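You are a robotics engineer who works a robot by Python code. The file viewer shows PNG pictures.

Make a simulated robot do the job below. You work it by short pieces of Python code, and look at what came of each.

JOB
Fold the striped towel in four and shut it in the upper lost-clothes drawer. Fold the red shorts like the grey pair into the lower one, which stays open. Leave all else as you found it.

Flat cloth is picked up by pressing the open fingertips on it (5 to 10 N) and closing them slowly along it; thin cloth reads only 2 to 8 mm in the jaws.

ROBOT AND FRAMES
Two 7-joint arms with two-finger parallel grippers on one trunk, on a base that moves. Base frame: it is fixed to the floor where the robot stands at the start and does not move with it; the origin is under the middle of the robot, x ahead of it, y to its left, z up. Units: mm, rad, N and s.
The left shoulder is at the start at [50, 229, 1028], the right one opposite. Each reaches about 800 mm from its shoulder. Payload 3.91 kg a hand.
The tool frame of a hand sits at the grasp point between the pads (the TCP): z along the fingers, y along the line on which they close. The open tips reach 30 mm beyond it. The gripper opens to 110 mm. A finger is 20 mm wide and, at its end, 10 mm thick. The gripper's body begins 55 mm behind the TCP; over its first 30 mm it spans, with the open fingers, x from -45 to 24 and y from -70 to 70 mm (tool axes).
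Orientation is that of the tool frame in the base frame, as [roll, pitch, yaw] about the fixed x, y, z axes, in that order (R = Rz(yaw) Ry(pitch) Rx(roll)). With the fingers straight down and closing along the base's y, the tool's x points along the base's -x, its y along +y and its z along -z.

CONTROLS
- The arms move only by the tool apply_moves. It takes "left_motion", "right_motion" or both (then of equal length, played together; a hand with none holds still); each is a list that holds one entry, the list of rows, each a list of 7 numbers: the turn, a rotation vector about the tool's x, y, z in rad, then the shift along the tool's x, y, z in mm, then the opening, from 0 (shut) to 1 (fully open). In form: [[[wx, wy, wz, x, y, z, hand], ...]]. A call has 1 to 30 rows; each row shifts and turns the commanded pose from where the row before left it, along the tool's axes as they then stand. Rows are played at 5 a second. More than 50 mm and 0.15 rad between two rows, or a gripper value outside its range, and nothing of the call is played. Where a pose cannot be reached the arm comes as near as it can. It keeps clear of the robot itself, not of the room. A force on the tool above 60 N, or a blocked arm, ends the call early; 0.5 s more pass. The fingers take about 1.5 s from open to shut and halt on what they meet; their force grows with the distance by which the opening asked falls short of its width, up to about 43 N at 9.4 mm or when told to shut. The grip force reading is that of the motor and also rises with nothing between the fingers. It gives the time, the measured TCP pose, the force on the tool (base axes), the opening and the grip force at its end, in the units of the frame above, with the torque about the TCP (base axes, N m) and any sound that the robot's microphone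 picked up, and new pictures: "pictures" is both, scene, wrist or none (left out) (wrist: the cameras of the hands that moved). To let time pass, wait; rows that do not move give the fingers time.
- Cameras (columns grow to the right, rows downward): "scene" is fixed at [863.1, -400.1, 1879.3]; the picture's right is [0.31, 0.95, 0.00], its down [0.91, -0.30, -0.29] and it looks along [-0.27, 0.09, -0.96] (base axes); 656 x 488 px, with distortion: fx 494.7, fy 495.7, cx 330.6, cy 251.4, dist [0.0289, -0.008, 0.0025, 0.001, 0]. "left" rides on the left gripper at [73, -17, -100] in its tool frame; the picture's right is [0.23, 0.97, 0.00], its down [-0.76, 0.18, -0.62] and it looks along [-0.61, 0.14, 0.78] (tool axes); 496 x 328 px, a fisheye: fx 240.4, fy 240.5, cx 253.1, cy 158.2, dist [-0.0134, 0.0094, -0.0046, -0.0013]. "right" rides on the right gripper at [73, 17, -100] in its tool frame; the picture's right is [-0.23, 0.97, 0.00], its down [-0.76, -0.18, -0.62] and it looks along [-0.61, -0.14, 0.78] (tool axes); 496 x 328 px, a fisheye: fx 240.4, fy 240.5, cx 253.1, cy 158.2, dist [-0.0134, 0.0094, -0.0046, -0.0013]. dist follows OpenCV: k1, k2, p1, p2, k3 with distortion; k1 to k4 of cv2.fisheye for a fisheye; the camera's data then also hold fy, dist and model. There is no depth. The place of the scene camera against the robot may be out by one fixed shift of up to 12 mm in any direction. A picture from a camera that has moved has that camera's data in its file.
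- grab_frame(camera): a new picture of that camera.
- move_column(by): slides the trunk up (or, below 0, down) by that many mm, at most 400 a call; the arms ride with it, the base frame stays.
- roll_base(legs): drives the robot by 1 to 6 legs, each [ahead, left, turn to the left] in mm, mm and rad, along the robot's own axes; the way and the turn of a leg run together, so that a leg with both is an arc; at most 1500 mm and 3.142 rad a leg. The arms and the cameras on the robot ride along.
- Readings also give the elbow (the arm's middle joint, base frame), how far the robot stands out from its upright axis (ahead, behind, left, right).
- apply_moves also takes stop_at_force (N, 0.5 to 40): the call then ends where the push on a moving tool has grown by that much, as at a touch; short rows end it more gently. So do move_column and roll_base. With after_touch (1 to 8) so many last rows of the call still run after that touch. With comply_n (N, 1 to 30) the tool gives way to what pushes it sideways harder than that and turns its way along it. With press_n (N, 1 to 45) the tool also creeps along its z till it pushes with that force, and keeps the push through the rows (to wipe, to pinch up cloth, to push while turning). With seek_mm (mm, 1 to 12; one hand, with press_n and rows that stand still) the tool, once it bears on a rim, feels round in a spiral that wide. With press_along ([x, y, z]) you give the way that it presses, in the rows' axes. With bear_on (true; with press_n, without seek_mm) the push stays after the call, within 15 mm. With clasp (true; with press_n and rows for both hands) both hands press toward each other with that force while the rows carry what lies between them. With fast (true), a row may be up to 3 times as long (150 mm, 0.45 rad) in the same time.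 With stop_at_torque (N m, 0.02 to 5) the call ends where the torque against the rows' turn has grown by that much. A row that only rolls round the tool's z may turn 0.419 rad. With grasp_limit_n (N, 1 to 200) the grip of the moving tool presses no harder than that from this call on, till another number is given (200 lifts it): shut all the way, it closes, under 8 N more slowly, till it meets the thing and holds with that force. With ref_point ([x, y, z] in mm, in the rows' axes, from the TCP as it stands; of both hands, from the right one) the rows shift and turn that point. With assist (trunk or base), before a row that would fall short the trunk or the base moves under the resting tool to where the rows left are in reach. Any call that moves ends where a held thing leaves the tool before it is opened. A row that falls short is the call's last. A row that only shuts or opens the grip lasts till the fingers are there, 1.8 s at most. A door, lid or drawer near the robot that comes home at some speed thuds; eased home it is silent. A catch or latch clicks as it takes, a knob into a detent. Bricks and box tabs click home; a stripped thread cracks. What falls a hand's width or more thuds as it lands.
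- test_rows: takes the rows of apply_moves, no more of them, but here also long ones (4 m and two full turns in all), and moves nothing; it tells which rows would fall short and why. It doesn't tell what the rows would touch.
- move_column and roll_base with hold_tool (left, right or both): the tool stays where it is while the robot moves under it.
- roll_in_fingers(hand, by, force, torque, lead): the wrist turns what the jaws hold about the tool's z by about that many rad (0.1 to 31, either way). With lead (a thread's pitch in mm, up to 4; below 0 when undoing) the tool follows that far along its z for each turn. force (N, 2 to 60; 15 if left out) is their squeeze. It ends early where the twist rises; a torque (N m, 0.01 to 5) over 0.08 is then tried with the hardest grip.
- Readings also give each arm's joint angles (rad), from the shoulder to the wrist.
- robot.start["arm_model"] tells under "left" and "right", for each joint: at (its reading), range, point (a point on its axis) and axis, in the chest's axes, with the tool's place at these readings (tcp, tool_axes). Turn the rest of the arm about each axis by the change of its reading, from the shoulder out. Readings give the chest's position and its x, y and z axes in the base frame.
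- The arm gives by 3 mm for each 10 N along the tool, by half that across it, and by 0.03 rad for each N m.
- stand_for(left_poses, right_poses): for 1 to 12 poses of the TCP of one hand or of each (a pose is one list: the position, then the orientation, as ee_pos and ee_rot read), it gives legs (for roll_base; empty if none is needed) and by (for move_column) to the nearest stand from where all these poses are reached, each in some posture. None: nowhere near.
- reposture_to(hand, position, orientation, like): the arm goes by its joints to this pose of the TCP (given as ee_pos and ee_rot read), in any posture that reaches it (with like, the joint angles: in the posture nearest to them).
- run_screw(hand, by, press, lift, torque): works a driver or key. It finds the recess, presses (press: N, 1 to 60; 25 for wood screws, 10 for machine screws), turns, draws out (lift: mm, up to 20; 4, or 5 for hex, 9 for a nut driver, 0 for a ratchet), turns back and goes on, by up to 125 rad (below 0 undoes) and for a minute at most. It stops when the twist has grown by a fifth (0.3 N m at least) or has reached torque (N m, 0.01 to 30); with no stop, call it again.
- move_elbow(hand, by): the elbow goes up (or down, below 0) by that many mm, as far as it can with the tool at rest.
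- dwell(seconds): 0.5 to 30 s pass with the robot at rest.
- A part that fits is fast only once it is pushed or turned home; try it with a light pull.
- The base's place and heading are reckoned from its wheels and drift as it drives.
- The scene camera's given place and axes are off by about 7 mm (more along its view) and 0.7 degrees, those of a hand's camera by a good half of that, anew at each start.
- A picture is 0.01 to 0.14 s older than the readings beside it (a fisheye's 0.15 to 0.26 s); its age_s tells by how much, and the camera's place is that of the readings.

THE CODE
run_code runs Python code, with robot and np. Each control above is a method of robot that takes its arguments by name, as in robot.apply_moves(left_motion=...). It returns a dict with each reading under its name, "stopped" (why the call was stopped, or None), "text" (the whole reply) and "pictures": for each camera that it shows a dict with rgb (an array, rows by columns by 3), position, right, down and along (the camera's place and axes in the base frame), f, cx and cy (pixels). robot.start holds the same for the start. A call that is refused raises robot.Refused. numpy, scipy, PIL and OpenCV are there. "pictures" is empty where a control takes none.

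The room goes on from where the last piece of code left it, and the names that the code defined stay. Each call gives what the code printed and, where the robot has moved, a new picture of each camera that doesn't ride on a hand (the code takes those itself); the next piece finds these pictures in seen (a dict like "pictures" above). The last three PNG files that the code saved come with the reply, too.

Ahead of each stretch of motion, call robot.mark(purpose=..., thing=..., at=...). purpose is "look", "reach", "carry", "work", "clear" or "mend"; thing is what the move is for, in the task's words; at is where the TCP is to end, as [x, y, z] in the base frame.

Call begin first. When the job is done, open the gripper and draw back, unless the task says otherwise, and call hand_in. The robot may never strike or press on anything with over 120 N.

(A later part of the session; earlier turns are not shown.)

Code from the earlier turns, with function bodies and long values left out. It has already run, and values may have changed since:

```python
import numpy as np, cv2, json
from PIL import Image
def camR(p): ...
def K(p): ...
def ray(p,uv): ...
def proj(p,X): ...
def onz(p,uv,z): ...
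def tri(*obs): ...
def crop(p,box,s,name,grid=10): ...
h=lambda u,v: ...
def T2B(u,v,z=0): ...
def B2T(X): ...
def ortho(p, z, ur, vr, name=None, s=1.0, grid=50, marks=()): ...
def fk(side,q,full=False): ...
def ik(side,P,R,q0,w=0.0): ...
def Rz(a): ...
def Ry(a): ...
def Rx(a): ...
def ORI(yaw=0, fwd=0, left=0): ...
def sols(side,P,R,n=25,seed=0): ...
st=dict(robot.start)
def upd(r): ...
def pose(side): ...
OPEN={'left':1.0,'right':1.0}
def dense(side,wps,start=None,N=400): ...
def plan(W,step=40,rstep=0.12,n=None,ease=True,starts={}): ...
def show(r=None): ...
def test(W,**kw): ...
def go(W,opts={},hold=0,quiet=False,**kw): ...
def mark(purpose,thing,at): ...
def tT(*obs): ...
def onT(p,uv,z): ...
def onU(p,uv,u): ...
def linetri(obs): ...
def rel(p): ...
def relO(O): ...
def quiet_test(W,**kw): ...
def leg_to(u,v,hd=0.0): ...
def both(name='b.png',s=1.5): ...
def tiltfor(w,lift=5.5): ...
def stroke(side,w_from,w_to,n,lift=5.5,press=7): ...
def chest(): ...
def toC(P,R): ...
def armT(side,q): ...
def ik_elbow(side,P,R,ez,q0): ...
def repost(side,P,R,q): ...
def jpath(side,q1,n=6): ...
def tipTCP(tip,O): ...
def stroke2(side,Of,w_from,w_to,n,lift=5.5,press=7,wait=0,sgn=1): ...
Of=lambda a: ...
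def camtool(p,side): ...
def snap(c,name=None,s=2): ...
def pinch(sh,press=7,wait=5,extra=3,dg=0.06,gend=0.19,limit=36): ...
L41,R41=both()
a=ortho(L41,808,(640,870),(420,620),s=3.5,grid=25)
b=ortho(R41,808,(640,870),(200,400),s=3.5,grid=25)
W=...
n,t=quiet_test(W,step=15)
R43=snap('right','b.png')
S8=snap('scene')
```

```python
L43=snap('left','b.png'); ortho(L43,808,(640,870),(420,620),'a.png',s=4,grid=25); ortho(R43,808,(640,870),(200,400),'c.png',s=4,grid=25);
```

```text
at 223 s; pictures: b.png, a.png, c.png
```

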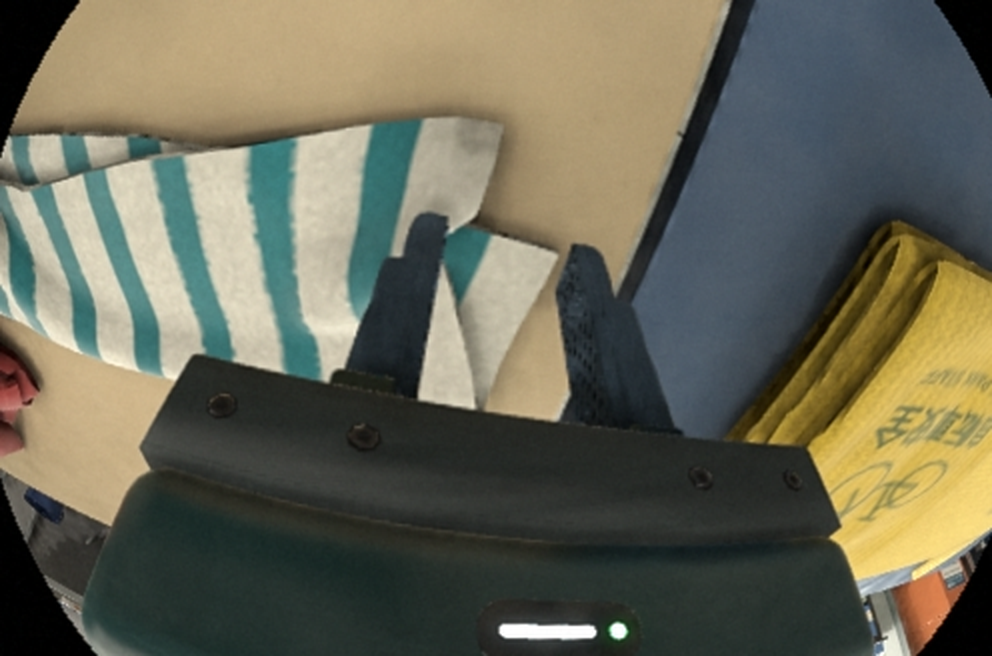

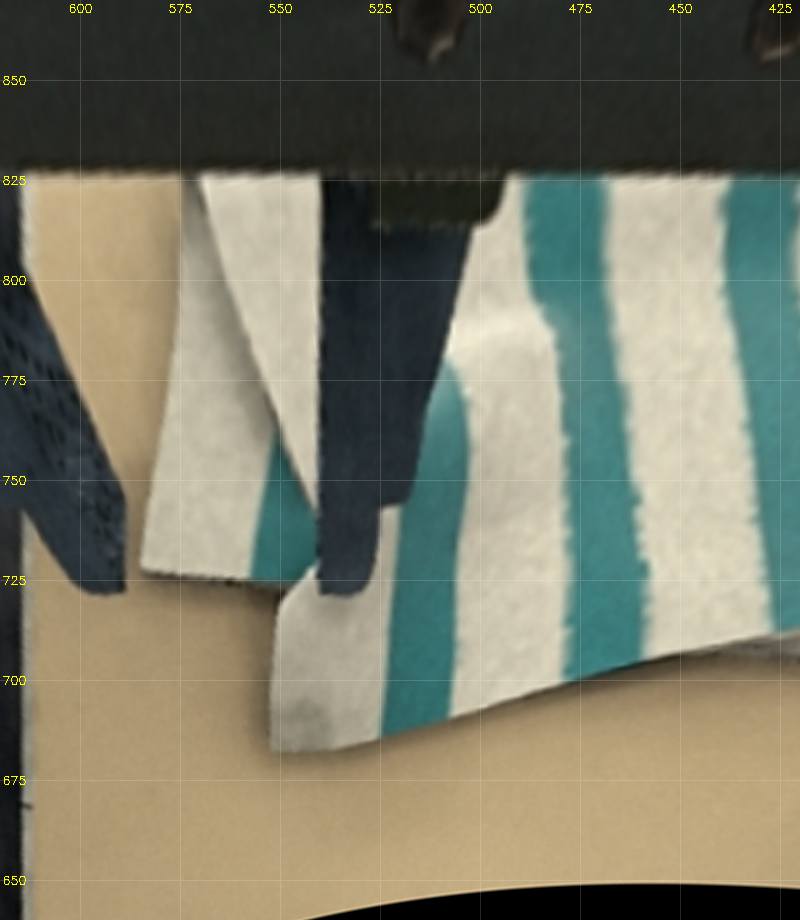

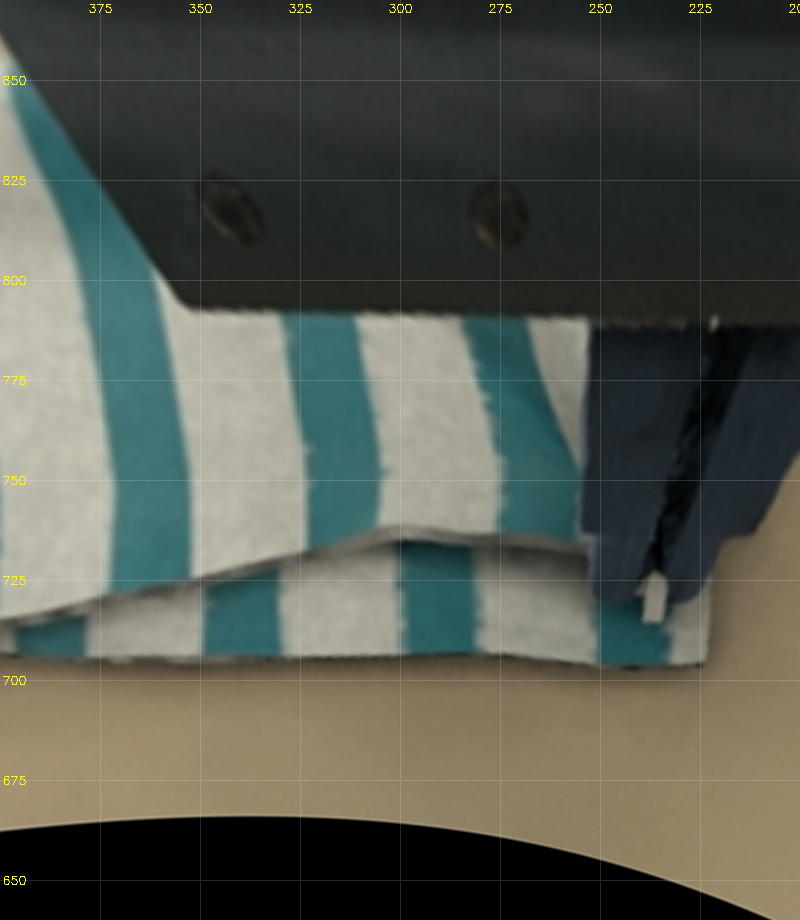

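```python
mark('mend','striped towel',(700,508,833))
r=go({'left':[((702,526,862),ORI(0),0.37),((700,524,837),ORI(0),0.37)]},step=15,quiet=True)
pinch({'left':(0,-16,0)},press=7,wait=4,dg=0.05)
L44=snap('left','b.png')
```

```text
left T [700.2 508.3 832.4] z [ 0.01 -0.   -1.  ] y [-0.  1. -0.] w 4.4 gf 42.9 F [ 1.1  -0.22  4.8 ] q [1.592, 0.644, -2.032, 2.014, -1.763, 1.161, -1.728] elb [ 636.  776. 1145.]
right T [726.4 241.8 845.6] z [-0.01 -0.01 -1.  ] y [ 0.    1.   -0.01] w 3.8 gf 42.1 F [ 0.34 -0.11  0.9 ] q [1.716, 0.572, -2.128, 1.92, -1.611, 1.087, -1.824] elb [ 642.   -8. 1177.]
base T [324.5 370.8] -0.006 chest z 1148.5 clock 227.8 stopped None
  > left joints allow a turn about the tool's z of: [1.222, -4.887]
at 228 s; pictures: scene, b.png
```

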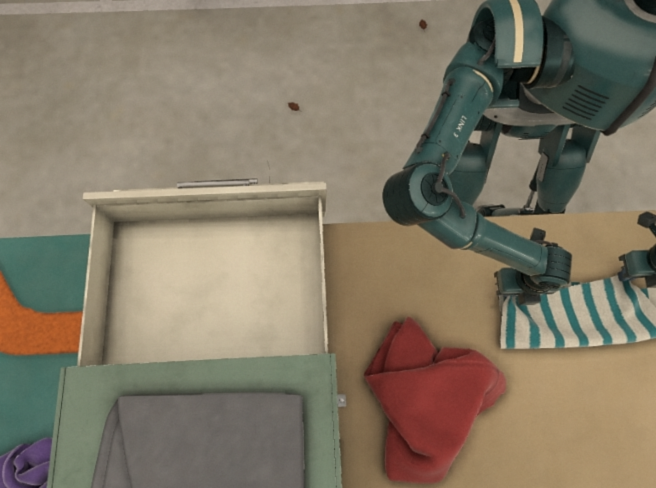

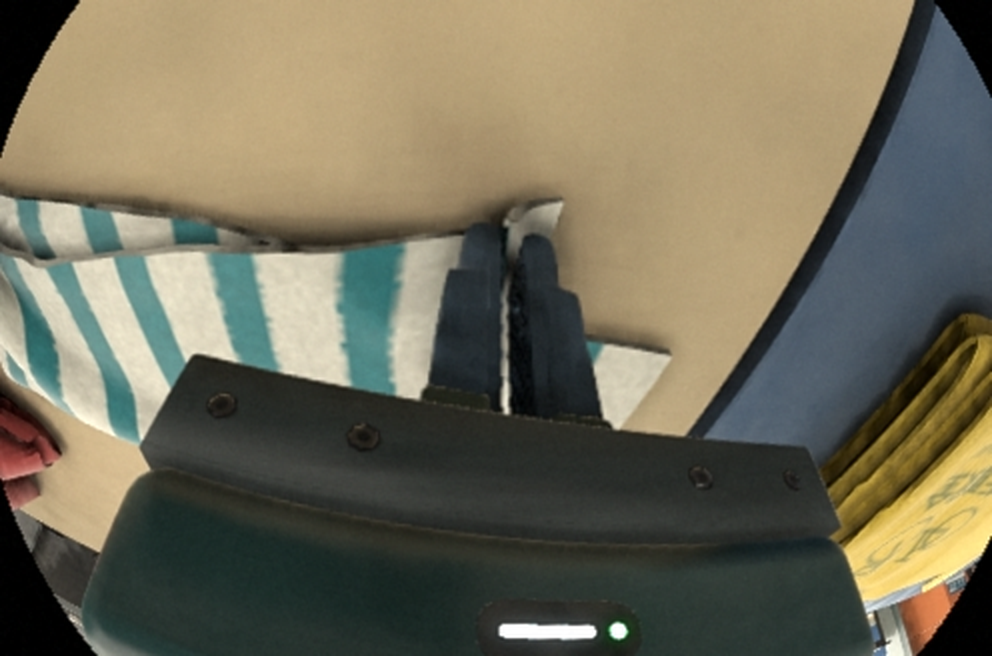

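```python
rr=[(740,250,885,0),(795,262,935,-8),(852,268,942,-12),(800,268,930,-6),(745,268,890,0),(712,268,850,0)]
ll=[(722,517,880,0),(795,530,940,-8),(878,537,938,-12),(820,537,928,-6),(766,537,888,0),(735,537,847,0)]
W={'right':[((u,v,z),ORI(0,f),0) for u,v,z,f in rr],'left':[((u,v,z),ORI(0,f),0) for u,v,z,f in ll]}
n,t=quiet_test(W,step=22); print(n,t)
if 'every row' in t:
    mark('mend','striped towel',(712,268,850)); r=go(W,step=22)
L45,R45=both(); S8=snap('scene')
a=ortho(L45,810,(660,860),(420,620),s=3.5,grid=25); b=ortho(R45,810,(660,860),(200,400),s=3.5,grid=25)
Image.fromarray(np.hstack([a,b])).save('a.png'); ortho(S8,810,(640,900),(180,560),'c.png',s=3,grid=25);
```

```text
22 every row is in reach
left T [734.5 537.3 844.7] z [-0.01 -0.   -1.  ] y [-0.  1. -0.] w 4.3 gf 43.3 F [-0.24 -0.27 -0.1 ] q [1.62, 0.705, -2.011, 1.92, -1.672, 1.178, -1.911] elb [ 626.  790. 1152.]
right T [711.5 269.3 849.9] z [ 0. -0. -1.] y [-0.  1. -0.] w 3.8 gf 42.8 F [ 0.46 -0.18  0.3 ] q [1.73, 0.504, -2.122, 1.955, -1.618, 1.08, -1.724] elb [ 652.   11. 1182.]
base T [324.5 370.8] -0.006 chest z 1148.3 clock 232.6 stopped None
  > left joints allow a turn about the tool's z of: [1.047, -4.887]
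  > right joints allow a turn about the tool's z of: [4.712, -1.222]
at 233 s; pictures: scene, b.png, a.png, c.png
```

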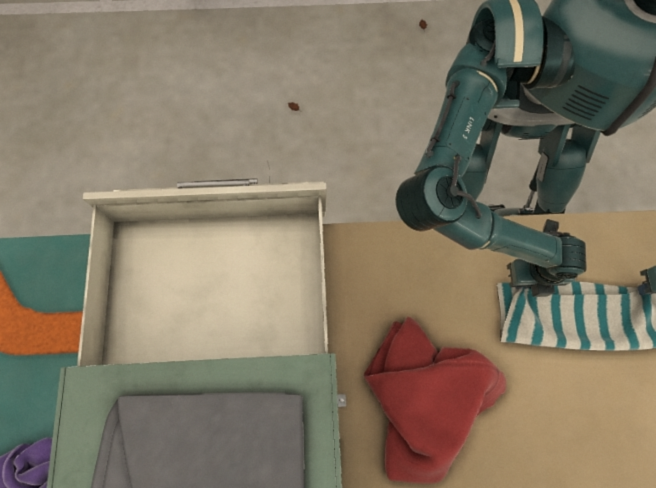

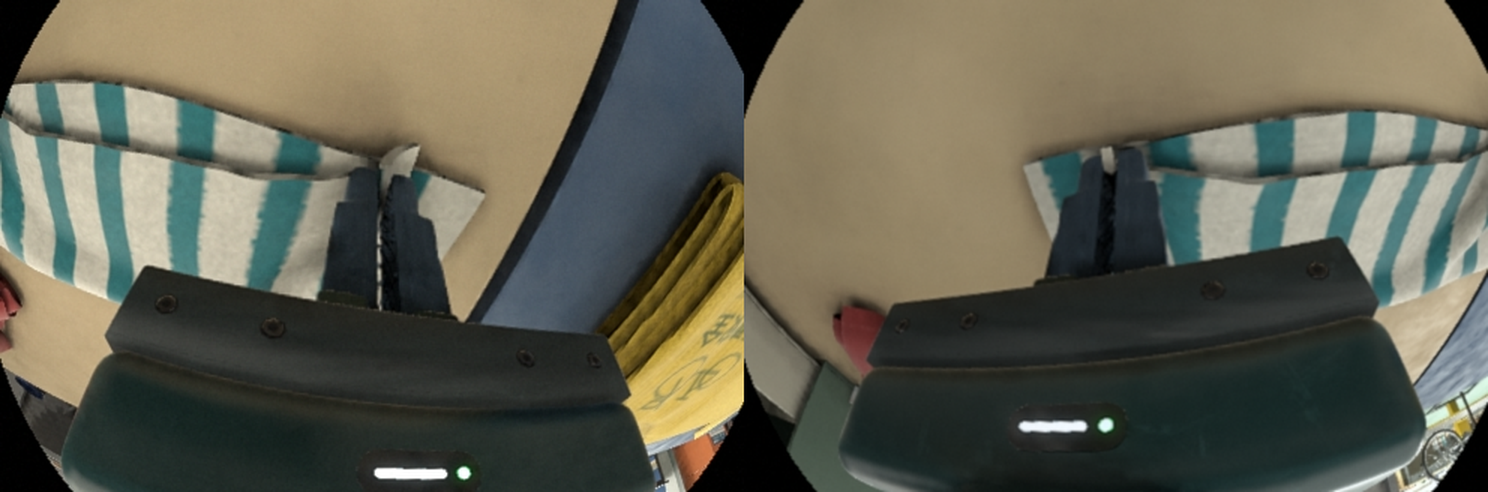

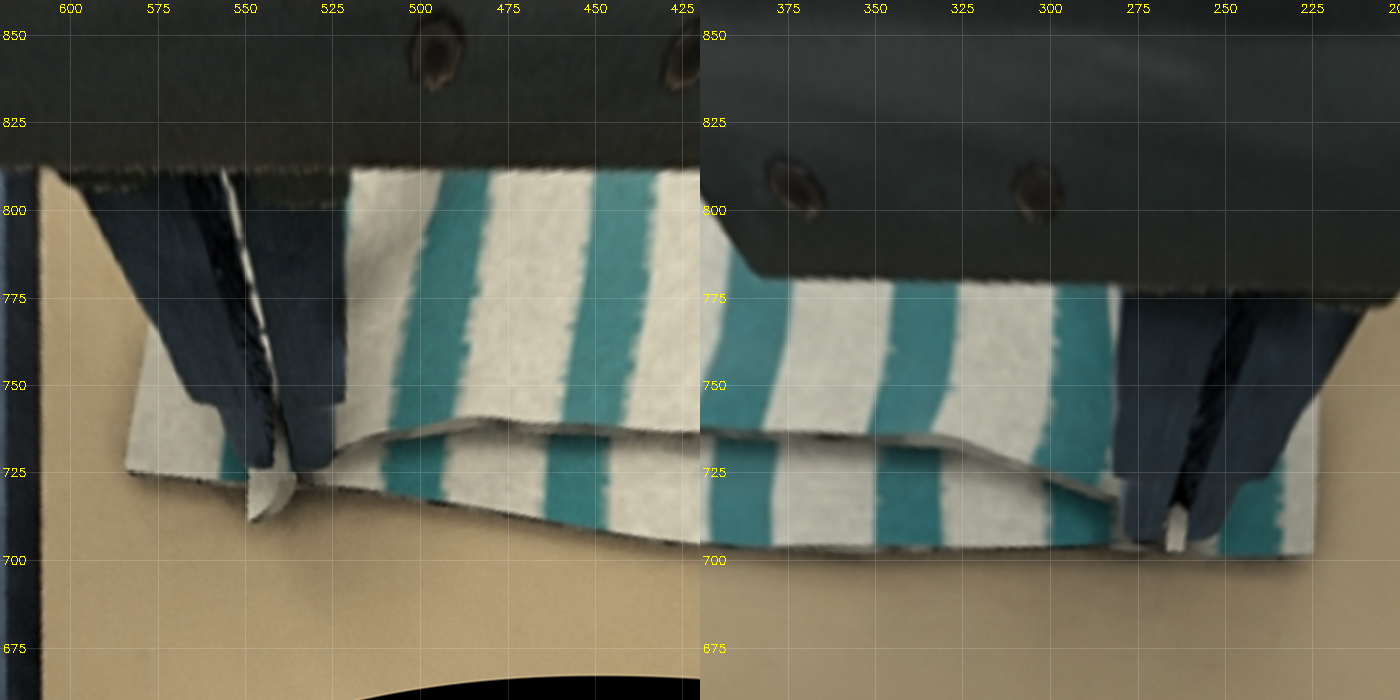

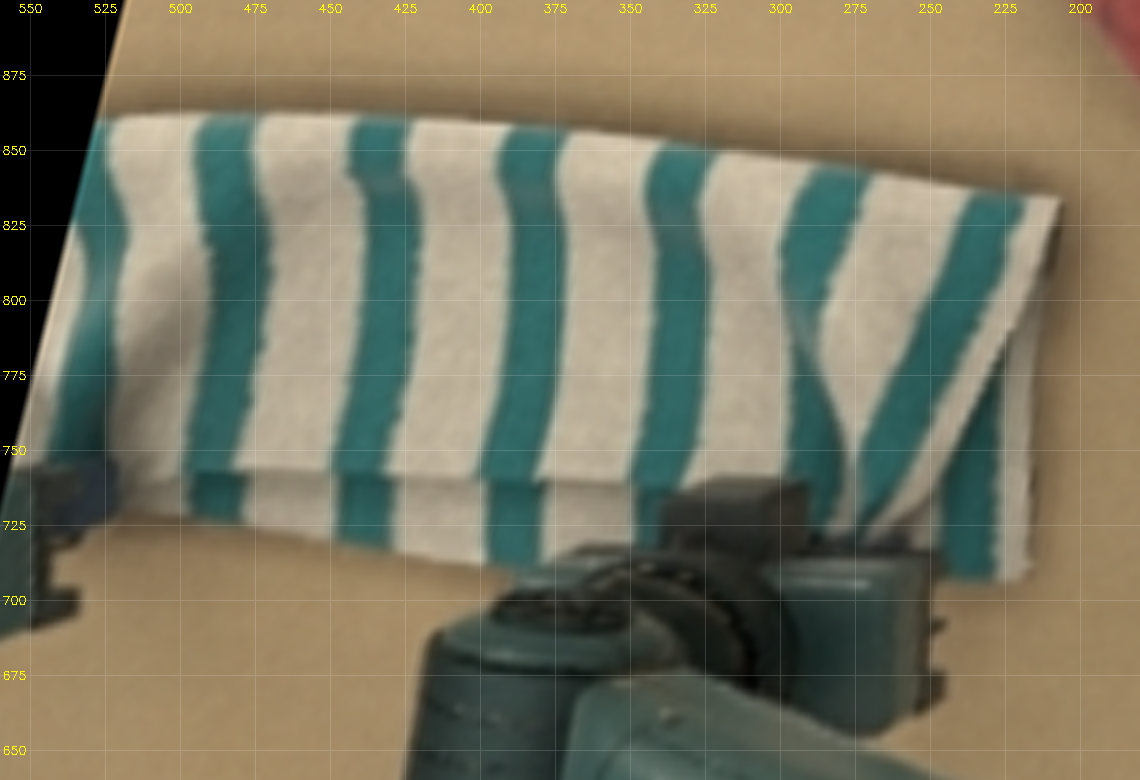

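```python
r=go({'right':[((705,265,842),ORI(0),0)],'left':[((729,542,839),ORI(0),0)]},step=8,quiet=True); print(st['left_contact_force'],st['right_contact_force'])
gs=[0.17,0.24,0.31,0.38,0.45,0.52]; ws=[4]+[g*110 for g in gs]
ml=[[0]*7]*4+[[0,0,0,0,(ws[i+1]-ws[i])/2,0,g] for i,g in enumerate(gs)]+[[0,0,0,0,0,0,gs[-1]]]
mr=[[0]*7]*4+[[0,0,0,0,-(ws[i+1]-ws[i])/2,0,g] for i,g in enumerate(gs)]+[[0,0,0,0,0,0,gs[-1]]]
r=upd(robot.apply_moves(left_motion=[ml],right_motion=[mr],press_n=3)); OPEN['left']=OPEN['right']=gs[-1]; show(r)
L46,R46=both(); S8=snap('scene')
a=ortho(L46,810,(660,860),(420,620),s=3.5,grid=25); b=ortho(R46,810,(660,860),(200,400),s=3.5,grid=25)
Image.fromarray(np.hstack([a,b])).save('a.png'); ortho(S8,810,(640,900),(180,560),'c.png',s=3,grid=25);
```

```text
[-0.2, -1.0, 0.4] [0.9, 0.2, 1.3]
left T [729.6 568.1 835.3] z [-0. -0. -1.] y [ 0.  1. -0.] w 56.9 gf 0.3 F [-0.13 -2.21  2.4 ] q [1.611, 0.799, -2.035, 1.95, -1.712, 1.155, -1.969] elb [ 606.  813. 1149.]
right T [704.9 237.5 839.4] z [ 0.    0.01 -1.  ] y [-0.    1.    0.01] w 57.4 gf 0.7 F [0.33 0.71 1.4 ] q [1.724, 0.602, -2.164, 2.005, -1.674, 1.056, -1.754] elb [ 638.  -17. 1178.]
base T [324.5 370.8] -0.006 chest z 1148.3 clock 236.1 stopped None
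  > left joints allow a turn about the tool's z of: [1.047, -5.061]
  > right joints allow a turn about the tool's z of: [4.712, -1.222]
at 236 s; pictures: scene, b.png, a.png, c.png
```

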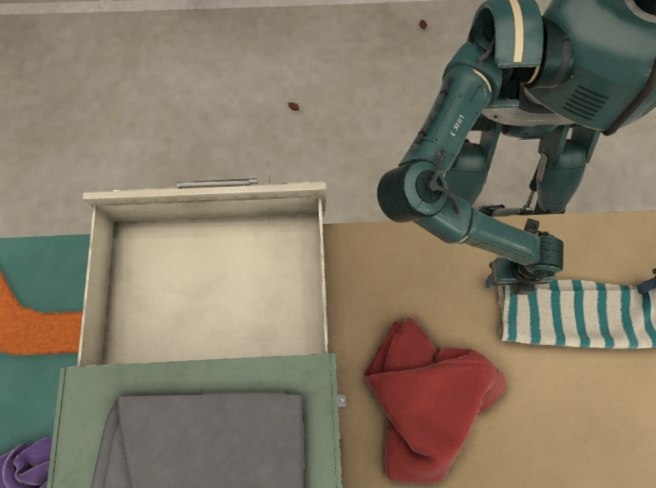

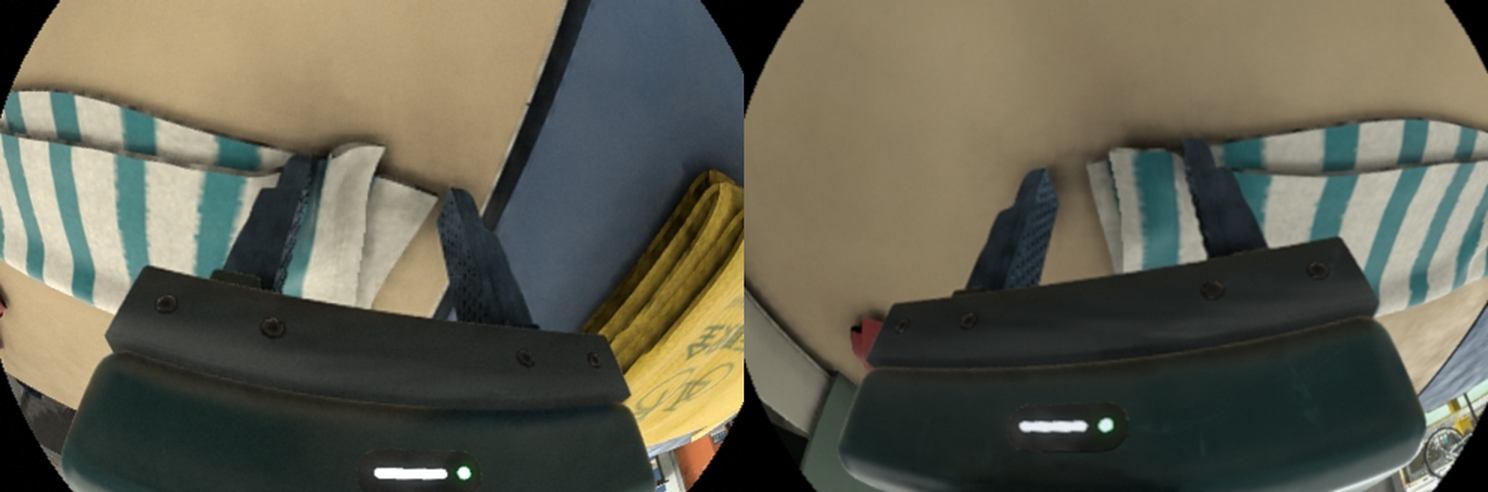

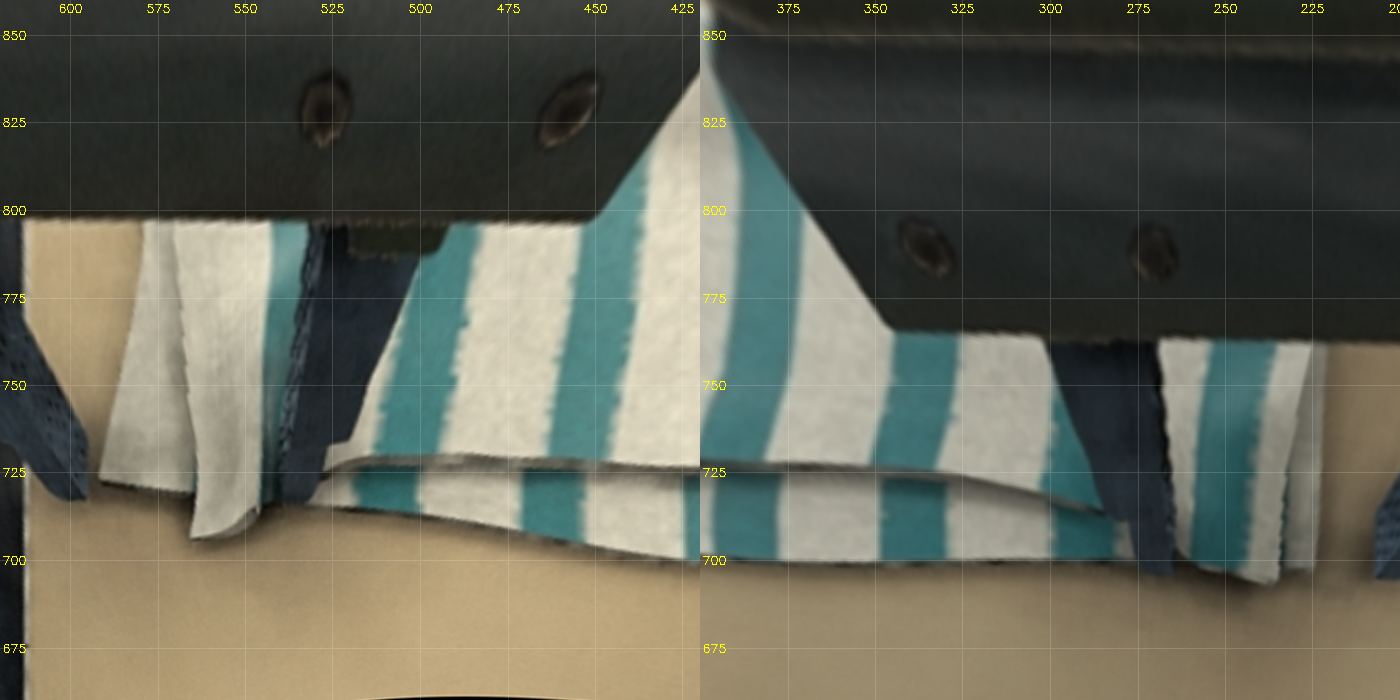

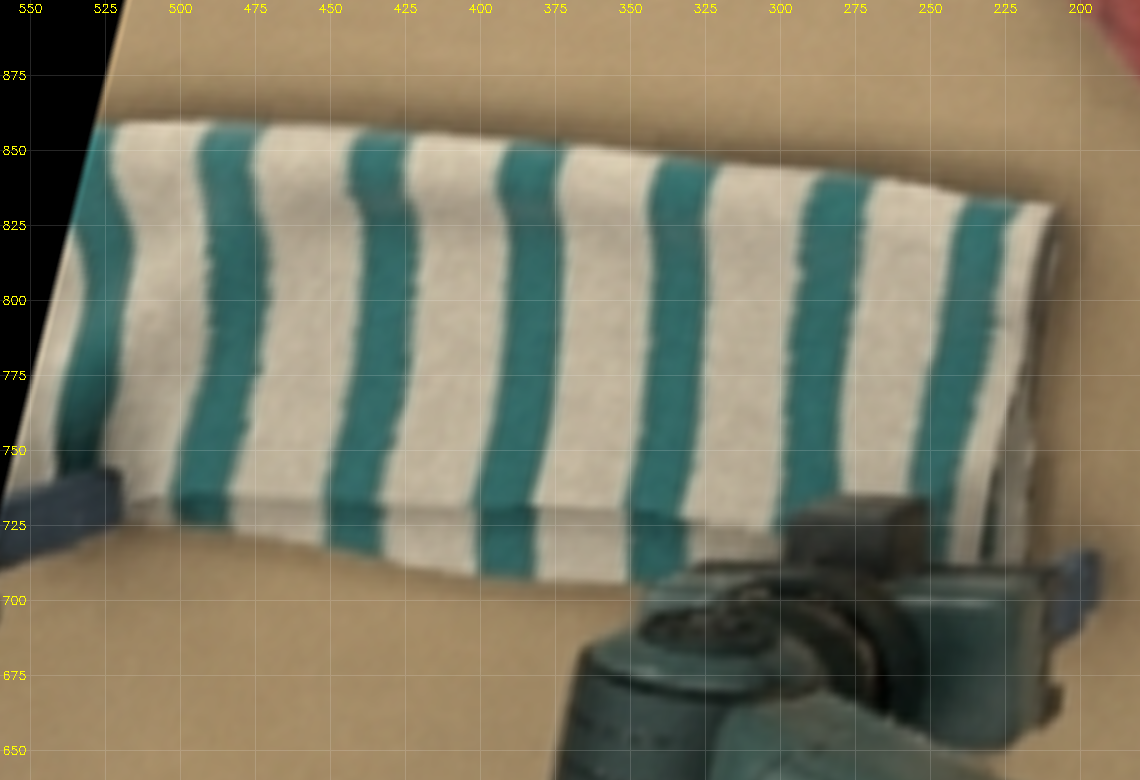

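```python
import inspect
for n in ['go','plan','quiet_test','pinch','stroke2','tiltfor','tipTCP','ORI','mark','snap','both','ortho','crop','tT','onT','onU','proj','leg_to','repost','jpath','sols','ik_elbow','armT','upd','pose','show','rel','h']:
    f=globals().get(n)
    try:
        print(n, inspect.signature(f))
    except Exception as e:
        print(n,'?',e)
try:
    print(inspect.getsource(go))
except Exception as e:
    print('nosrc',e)
print(pose('left')[0],pose('right')[0],OPEN)
print({k:v for k,v in st.items() if k not in('pictures','text')})
both('cur')
```

```text
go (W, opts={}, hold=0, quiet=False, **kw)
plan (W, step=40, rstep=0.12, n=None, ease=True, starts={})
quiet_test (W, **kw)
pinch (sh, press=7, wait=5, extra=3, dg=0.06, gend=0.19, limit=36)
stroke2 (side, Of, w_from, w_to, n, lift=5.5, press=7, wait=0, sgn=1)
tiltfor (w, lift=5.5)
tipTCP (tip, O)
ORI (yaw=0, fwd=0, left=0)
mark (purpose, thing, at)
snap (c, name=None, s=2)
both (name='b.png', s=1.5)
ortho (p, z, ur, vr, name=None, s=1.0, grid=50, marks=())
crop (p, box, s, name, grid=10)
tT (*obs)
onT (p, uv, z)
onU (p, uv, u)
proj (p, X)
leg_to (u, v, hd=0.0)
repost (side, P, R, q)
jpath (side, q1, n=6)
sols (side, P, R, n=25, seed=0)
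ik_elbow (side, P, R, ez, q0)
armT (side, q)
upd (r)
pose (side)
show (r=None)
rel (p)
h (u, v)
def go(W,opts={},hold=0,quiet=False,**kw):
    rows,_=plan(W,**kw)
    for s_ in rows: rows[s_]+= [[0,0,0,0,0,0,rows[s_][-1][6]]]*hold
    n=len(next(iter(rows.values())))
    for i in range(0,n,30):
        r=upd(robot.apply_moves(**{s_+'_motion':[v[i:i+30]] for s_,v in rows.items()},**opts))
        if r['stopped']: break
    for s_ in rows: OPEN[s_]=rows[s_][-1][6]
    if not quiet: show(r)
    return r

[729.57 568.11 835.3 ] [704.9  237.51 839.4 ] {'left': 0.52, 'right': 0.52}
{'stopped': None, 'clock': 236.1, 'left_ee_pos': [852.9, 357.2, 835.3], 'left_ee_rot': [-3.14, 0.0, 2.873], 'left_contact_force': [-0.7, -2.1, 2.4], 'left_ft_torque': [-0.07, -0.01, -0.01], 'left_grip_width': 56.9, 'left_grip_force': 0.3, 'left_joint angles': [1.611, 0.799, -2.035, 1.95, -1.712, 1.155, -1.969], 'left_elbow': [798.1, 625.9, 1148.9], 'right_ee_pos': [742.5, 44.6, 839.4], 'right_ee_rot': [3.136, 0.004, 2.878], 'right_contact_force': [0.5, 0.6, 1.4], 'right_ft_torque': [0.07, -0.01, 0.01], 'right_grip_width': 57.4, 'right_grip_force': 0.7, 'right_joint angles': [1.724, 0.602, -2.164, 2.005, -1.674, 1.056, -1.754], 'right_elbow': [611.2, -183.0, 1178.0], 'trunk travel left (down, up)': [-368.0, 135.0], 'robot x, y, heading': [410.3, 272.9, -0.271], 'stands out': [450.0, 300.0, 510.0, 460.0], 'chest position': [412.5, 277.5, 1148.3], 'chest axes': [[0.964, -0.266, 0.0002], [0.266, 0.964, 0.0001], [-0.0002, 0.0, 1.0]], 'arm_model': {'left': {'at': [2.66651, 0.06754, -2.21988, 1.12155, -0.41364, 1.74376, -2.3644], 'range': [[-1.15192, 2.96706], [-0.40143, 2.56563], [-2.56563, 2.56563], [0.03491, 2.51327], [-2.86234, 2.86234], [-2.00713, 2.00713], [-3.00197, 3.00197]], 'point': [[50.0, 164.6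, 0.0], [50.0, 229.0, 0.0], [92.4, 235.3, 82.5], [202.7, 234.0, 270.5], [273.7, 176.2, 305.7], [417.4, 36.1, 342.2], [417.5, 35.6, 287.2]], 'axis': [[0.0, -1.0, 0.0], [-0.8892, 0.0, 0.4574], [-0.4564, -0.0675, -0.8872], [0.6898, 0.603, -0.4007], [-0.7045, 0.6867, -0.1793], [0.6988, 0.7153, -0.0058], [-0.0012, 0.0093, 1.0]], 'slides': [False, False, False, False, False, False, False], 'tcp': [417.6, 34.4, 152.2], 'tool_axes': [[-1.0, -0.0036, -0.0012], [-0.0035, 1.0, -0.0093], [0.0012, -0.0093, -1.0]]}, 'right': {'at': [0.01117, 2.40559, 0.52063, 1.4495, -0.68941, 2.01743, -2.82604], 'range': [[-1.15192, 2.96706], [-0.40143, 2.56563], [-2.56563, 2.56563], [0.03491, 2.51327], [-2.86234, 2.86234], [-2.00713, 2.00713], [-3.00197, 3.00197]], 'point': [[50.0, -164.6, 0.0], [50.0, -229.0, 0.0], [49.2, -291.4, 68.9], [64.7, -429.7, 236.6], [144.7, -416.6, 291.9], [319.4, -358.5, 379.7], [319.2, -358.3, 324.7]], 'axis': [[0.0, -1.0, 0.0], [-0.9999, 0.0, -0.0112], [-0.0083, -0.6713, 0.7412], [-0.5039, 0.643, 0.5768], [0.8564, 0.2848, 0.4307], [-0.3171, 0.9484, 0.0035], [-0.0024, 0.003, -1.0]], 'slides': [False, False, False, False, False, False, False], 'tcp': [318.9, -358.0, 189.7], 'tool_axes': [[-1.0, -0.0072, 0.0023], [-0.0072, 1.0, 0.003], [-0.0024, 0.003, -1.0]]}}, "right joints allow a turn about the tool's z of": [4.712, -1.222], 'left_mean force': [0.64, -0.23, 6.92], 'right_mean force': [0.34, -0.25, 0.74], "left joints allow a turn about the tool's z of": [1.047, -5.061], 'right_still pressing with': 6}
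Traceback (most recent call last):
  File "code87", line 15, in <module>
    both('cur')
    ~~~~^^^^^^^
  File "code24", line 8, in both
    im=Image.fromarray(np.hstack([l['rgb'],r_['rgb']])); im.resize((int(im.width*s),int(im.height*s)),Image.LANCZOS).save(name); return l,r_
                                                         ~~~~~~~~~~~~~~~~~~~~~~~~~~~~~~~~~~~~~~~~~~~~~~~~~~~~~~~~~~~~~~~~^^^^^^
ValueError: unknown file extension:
at 236 s; pictures: none, as the robot has not moved
```

```python
l,r_=both('b.png')
sc=snap('scene','s.png')
```

```text
at 236 s; pictures: b.png, s.png
```

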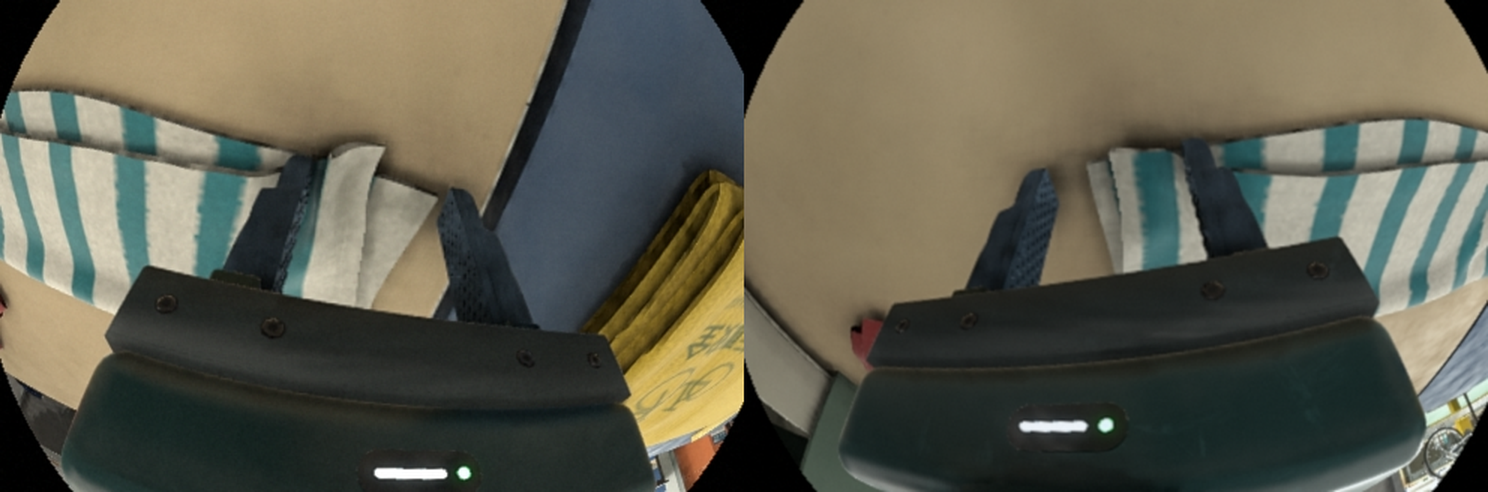

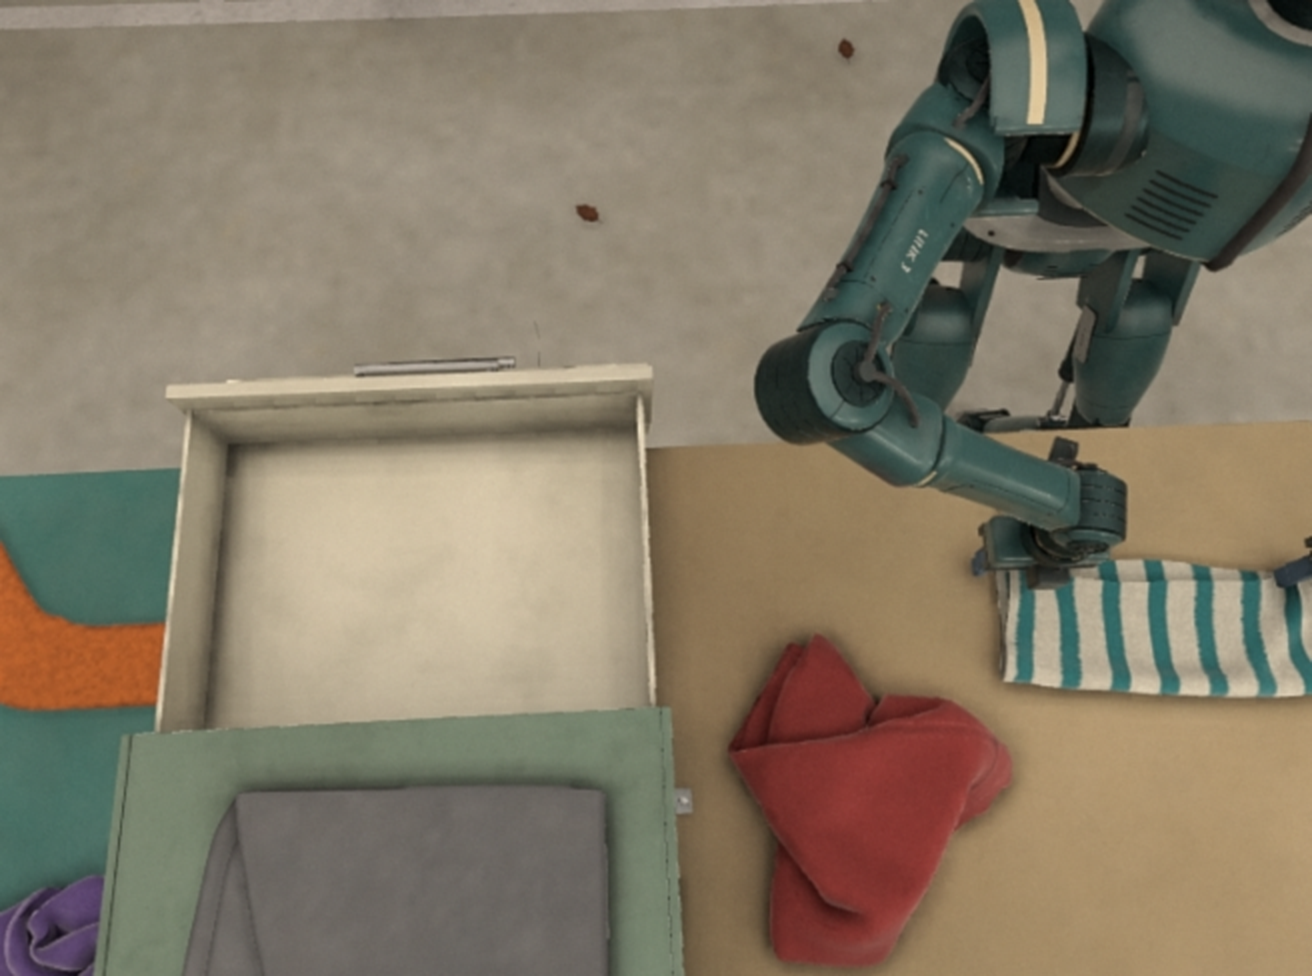

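```python
W={'left':[((729.6,568,870),ORI(0),.52),((715,600,940),ORI(0),.52),((700,640,990),ORI(0,0,-15),.52)],
   'right':[((705,237.5,874),ORI(0),.52),((730,320,945),ORI(0),.52),((765,402,940),ORI(0),.5)]}
print(quiet_test(W))
n,t=quiet_test(W)
if 'every row' in t:
    mark('reach','striped towel',(765,402,940))
    go(W)
    l,r_=both('b.png'); sc=snap('scene')
    a=ortho(r_,806,(640,920),(180,640),None,2); b=ortho(sc,806,(640,920),(180,640),None,2); c=ortho(l,806,(640,920),(180,640),None,2)
    Image.fromarray(np.vstack([a,b,c])).save('o.png')
```

```text
(8, 'every row is in reach')
left T [699.6 639.2 990.4] z [ 0.   -0.25 -0.97] y [ 0.    0.97 -0.25] w 56.8 gf 0.0 F [ 0.02 -0.82 -0.1 ] q [1.873, 1.279, -1.819, 2.119, -1.304, 1.372, -2.328] elb [ 482.  896. 1175.]
right T [765.8 402.7 938.7] z [-0. -0. -1.] y [ 0.  1. -0.] w 54.2 gf 0.1 F [ 0.45 -0.5   0.3 ] q [1.791, 0.119, -1.904, 1.524, -1.325, 1.288, -1.813] elb [ 678.  127. 1209.]
base T [324.5 370.7] -0.006 chest z 1147.6 clock 238.2 stopped None
  > left joints allow a turn about the tool's z of: [0.698, -5.411]
  > right joints allow a turn about the tool's z of: [5.236, -1.222]
at 238 s; pictures: scene, b.png, o.png
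```

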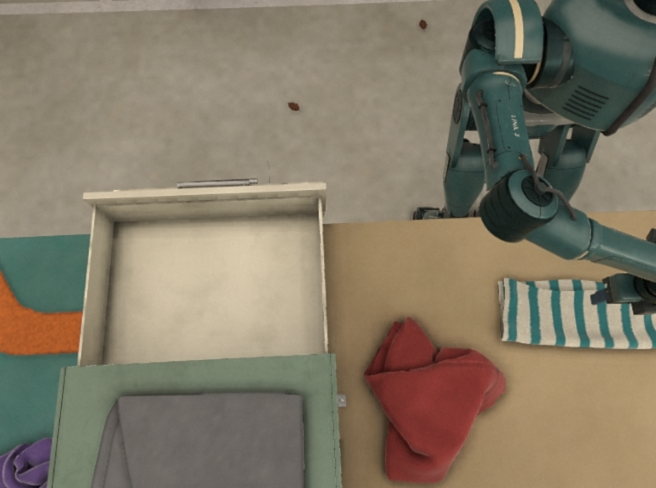

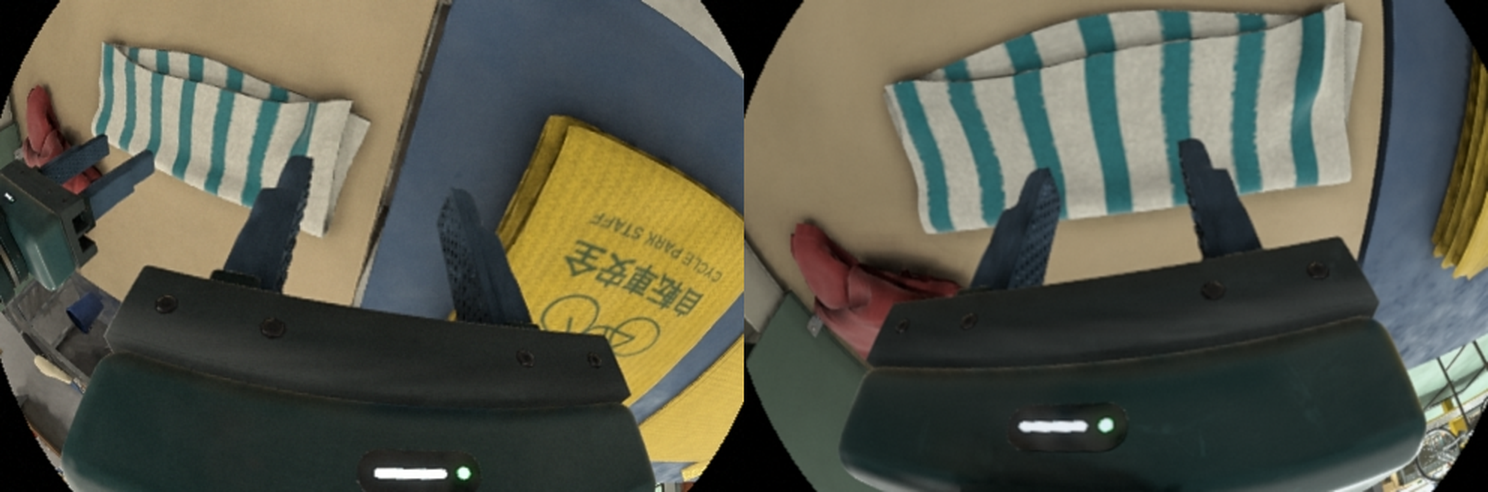

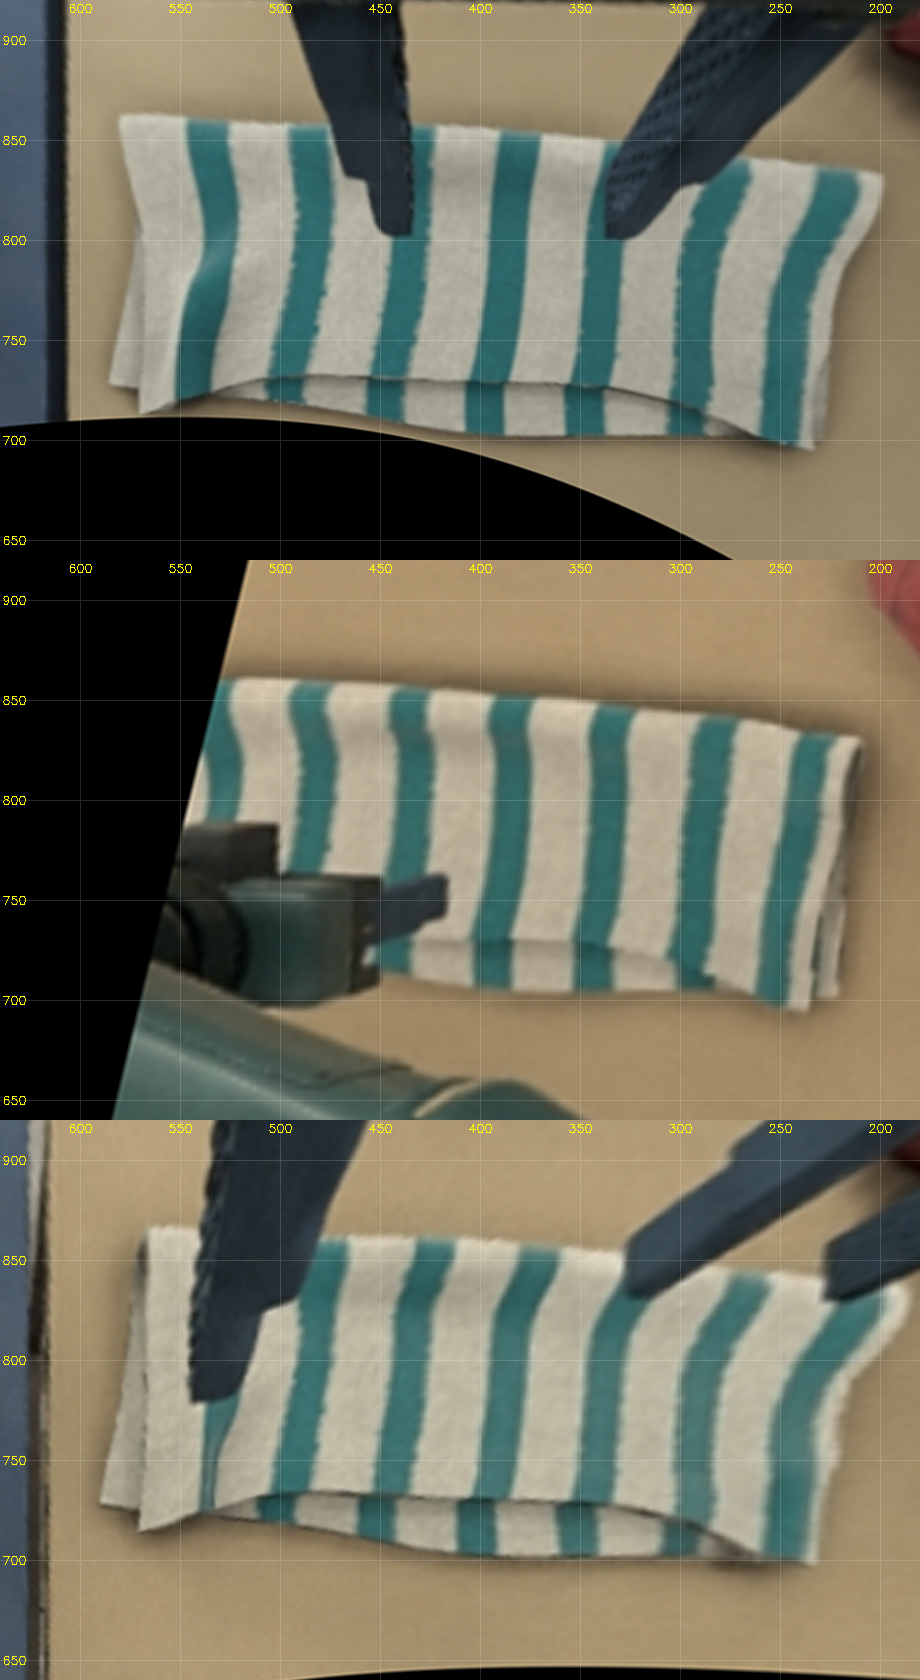

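```python
W={'right':[((780,398,875),ORI(-5),.47),((781,398,842),ORI(-5),.47)]}
print(quiet_test(W))
mark('reach','striped towel',(781,398,839))
go(W)
pinch({'right':(0,0,0)},press=7.5,wait=4)
l,r_=both('b.png')
```

```text
(4, 'every row is in reach')
left T [699.4 639.7 990.1] z [ 0.   -0.25 -0.97] y [-0.    0.97 -0.25] w 56.8 gf 0.0 F [-0.16 -0.56 -0.2 ] q [1.871, 1.283, -1.819, 2.119, -1.306, 1.368, -2.33] elb [ 481.  896. 1175.]
right T [781.2 397.3 841.6] z [ 0. -0. -1.] y [ 0.09  1.   -0.  ] w 51.2 gf 0.2 F [0.33 0.3  1.6 ] q [1.627, 0.072, -2.032, 1.407, -1.435, 1.133, -1.763] elb [ 685.  141. 1157.]
base T [324.5 370.8] -0.006 chest z 1148.3 clock 239.5 stopped None
  > right joints allow a turn about the tool's z of: [5.061, -1.222]
left T [699.  639.6 990.3] z [ 0.   -0.25 -0.97] y [-0.    0.97 -0.25] w 56.8 gf 0.1 F [-0.06 -0.53 -0.4 ] q [1.871, 1.283, -1.819, 2.119, -1.306, 1.368, -2.33] elb [ 481.  896. 1175.]
right T [782.3 397.7 839.5] z [ 0. -0. -1.] y [ 0.09  1.   -0.  ] w 8.0 gf 42.6 F [ 0.33 -0.84  7.8 ] q [1.618, 0.068, -2.03, 1.395, -1.435, 1.134, -1.77] elb [ 686.  143. 1154.]
base T [324.5 370.8] -0.006 chest z 1148.4 clock 248.2 stopped None
  > right joints allow a turn about the tool's z of: [5.061, -1.222]
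at 248 s; pictures: scene, b.png
```

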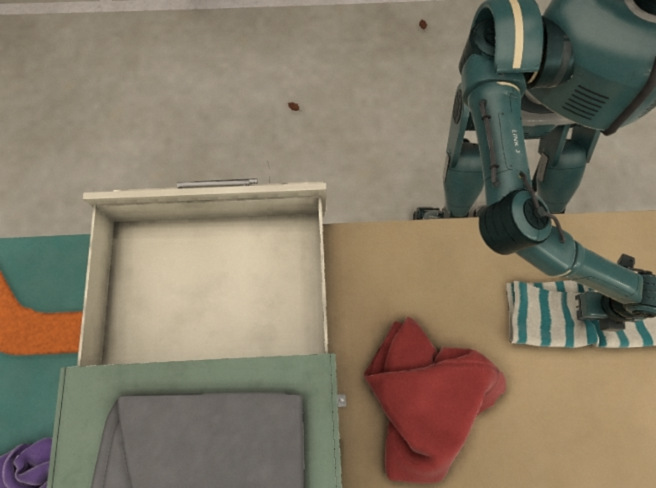

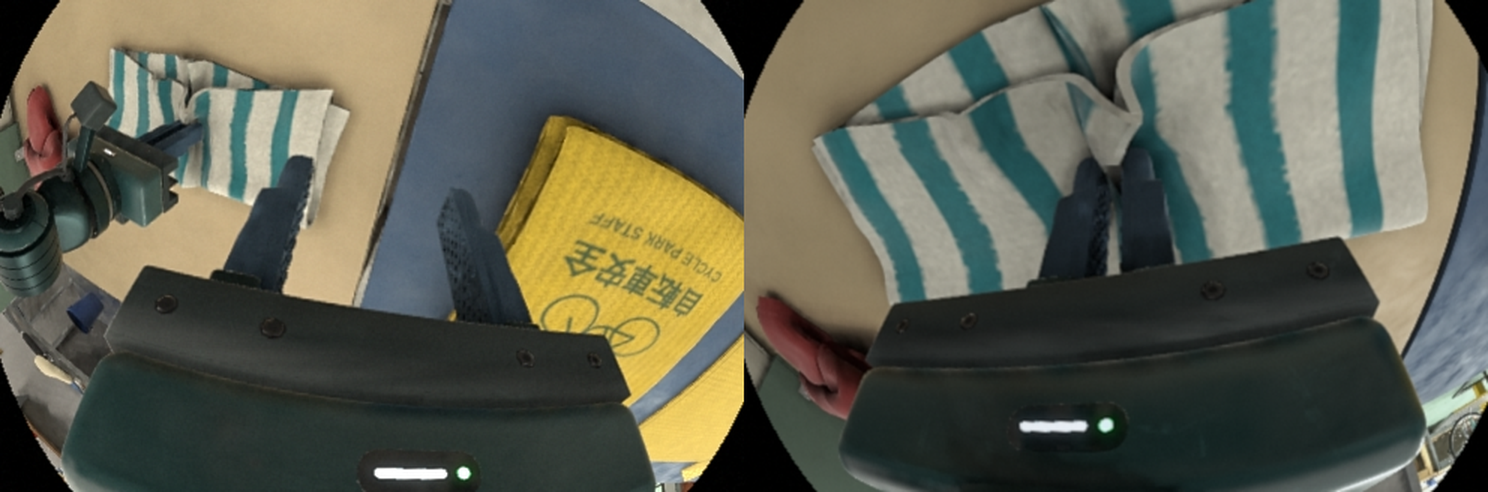

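```python
W={'right':[((781,398,950),ORI(-5),0),((770,398,1075),ORI(-3),0)]}
print(quiet_test(W,step=30))
mark('work','striped towel',(770,398,1075))
go(W,step=30,hold=2)
l,r_=both('b.png'); sc=snap('scene'); crop(sc,(500,200,656,400),5,'c.png')
```

```text
(10, 'every row is in reach')
left T [699.4 639.7 990. ] z [ 0.   -0.25 -0.97] y [-0.    0.97 -0.25] w 56.8 gf 0.0 F [ 0.03 -0.51 -0.2 ] q [1.869, 1.283, -1.82, 2.119, -1.306, 1.368, -2.33] elb [ 481.  896. 1175.]
right T [ 769.7  397.4 1071.6] z [-0.01 -0.   -1.  ] y [ 0.06  1.   -0.  ] w 7.8 gf 42.0 F [ 0.15 -0.17 -0.1 ] q [1.99, 0.148, -1.754, 1.454, -1.141, 1.515, -1.834] elb [ 659.  119. 1271.]
base T [324.5 370.8] -0.006 chest z 1148.8 clock 250.9 stopped None
  > right joints allow a turn about the tool's z of: [5.411, -1.222]
at 253 s; pictures: scene, b.png, c.png
```

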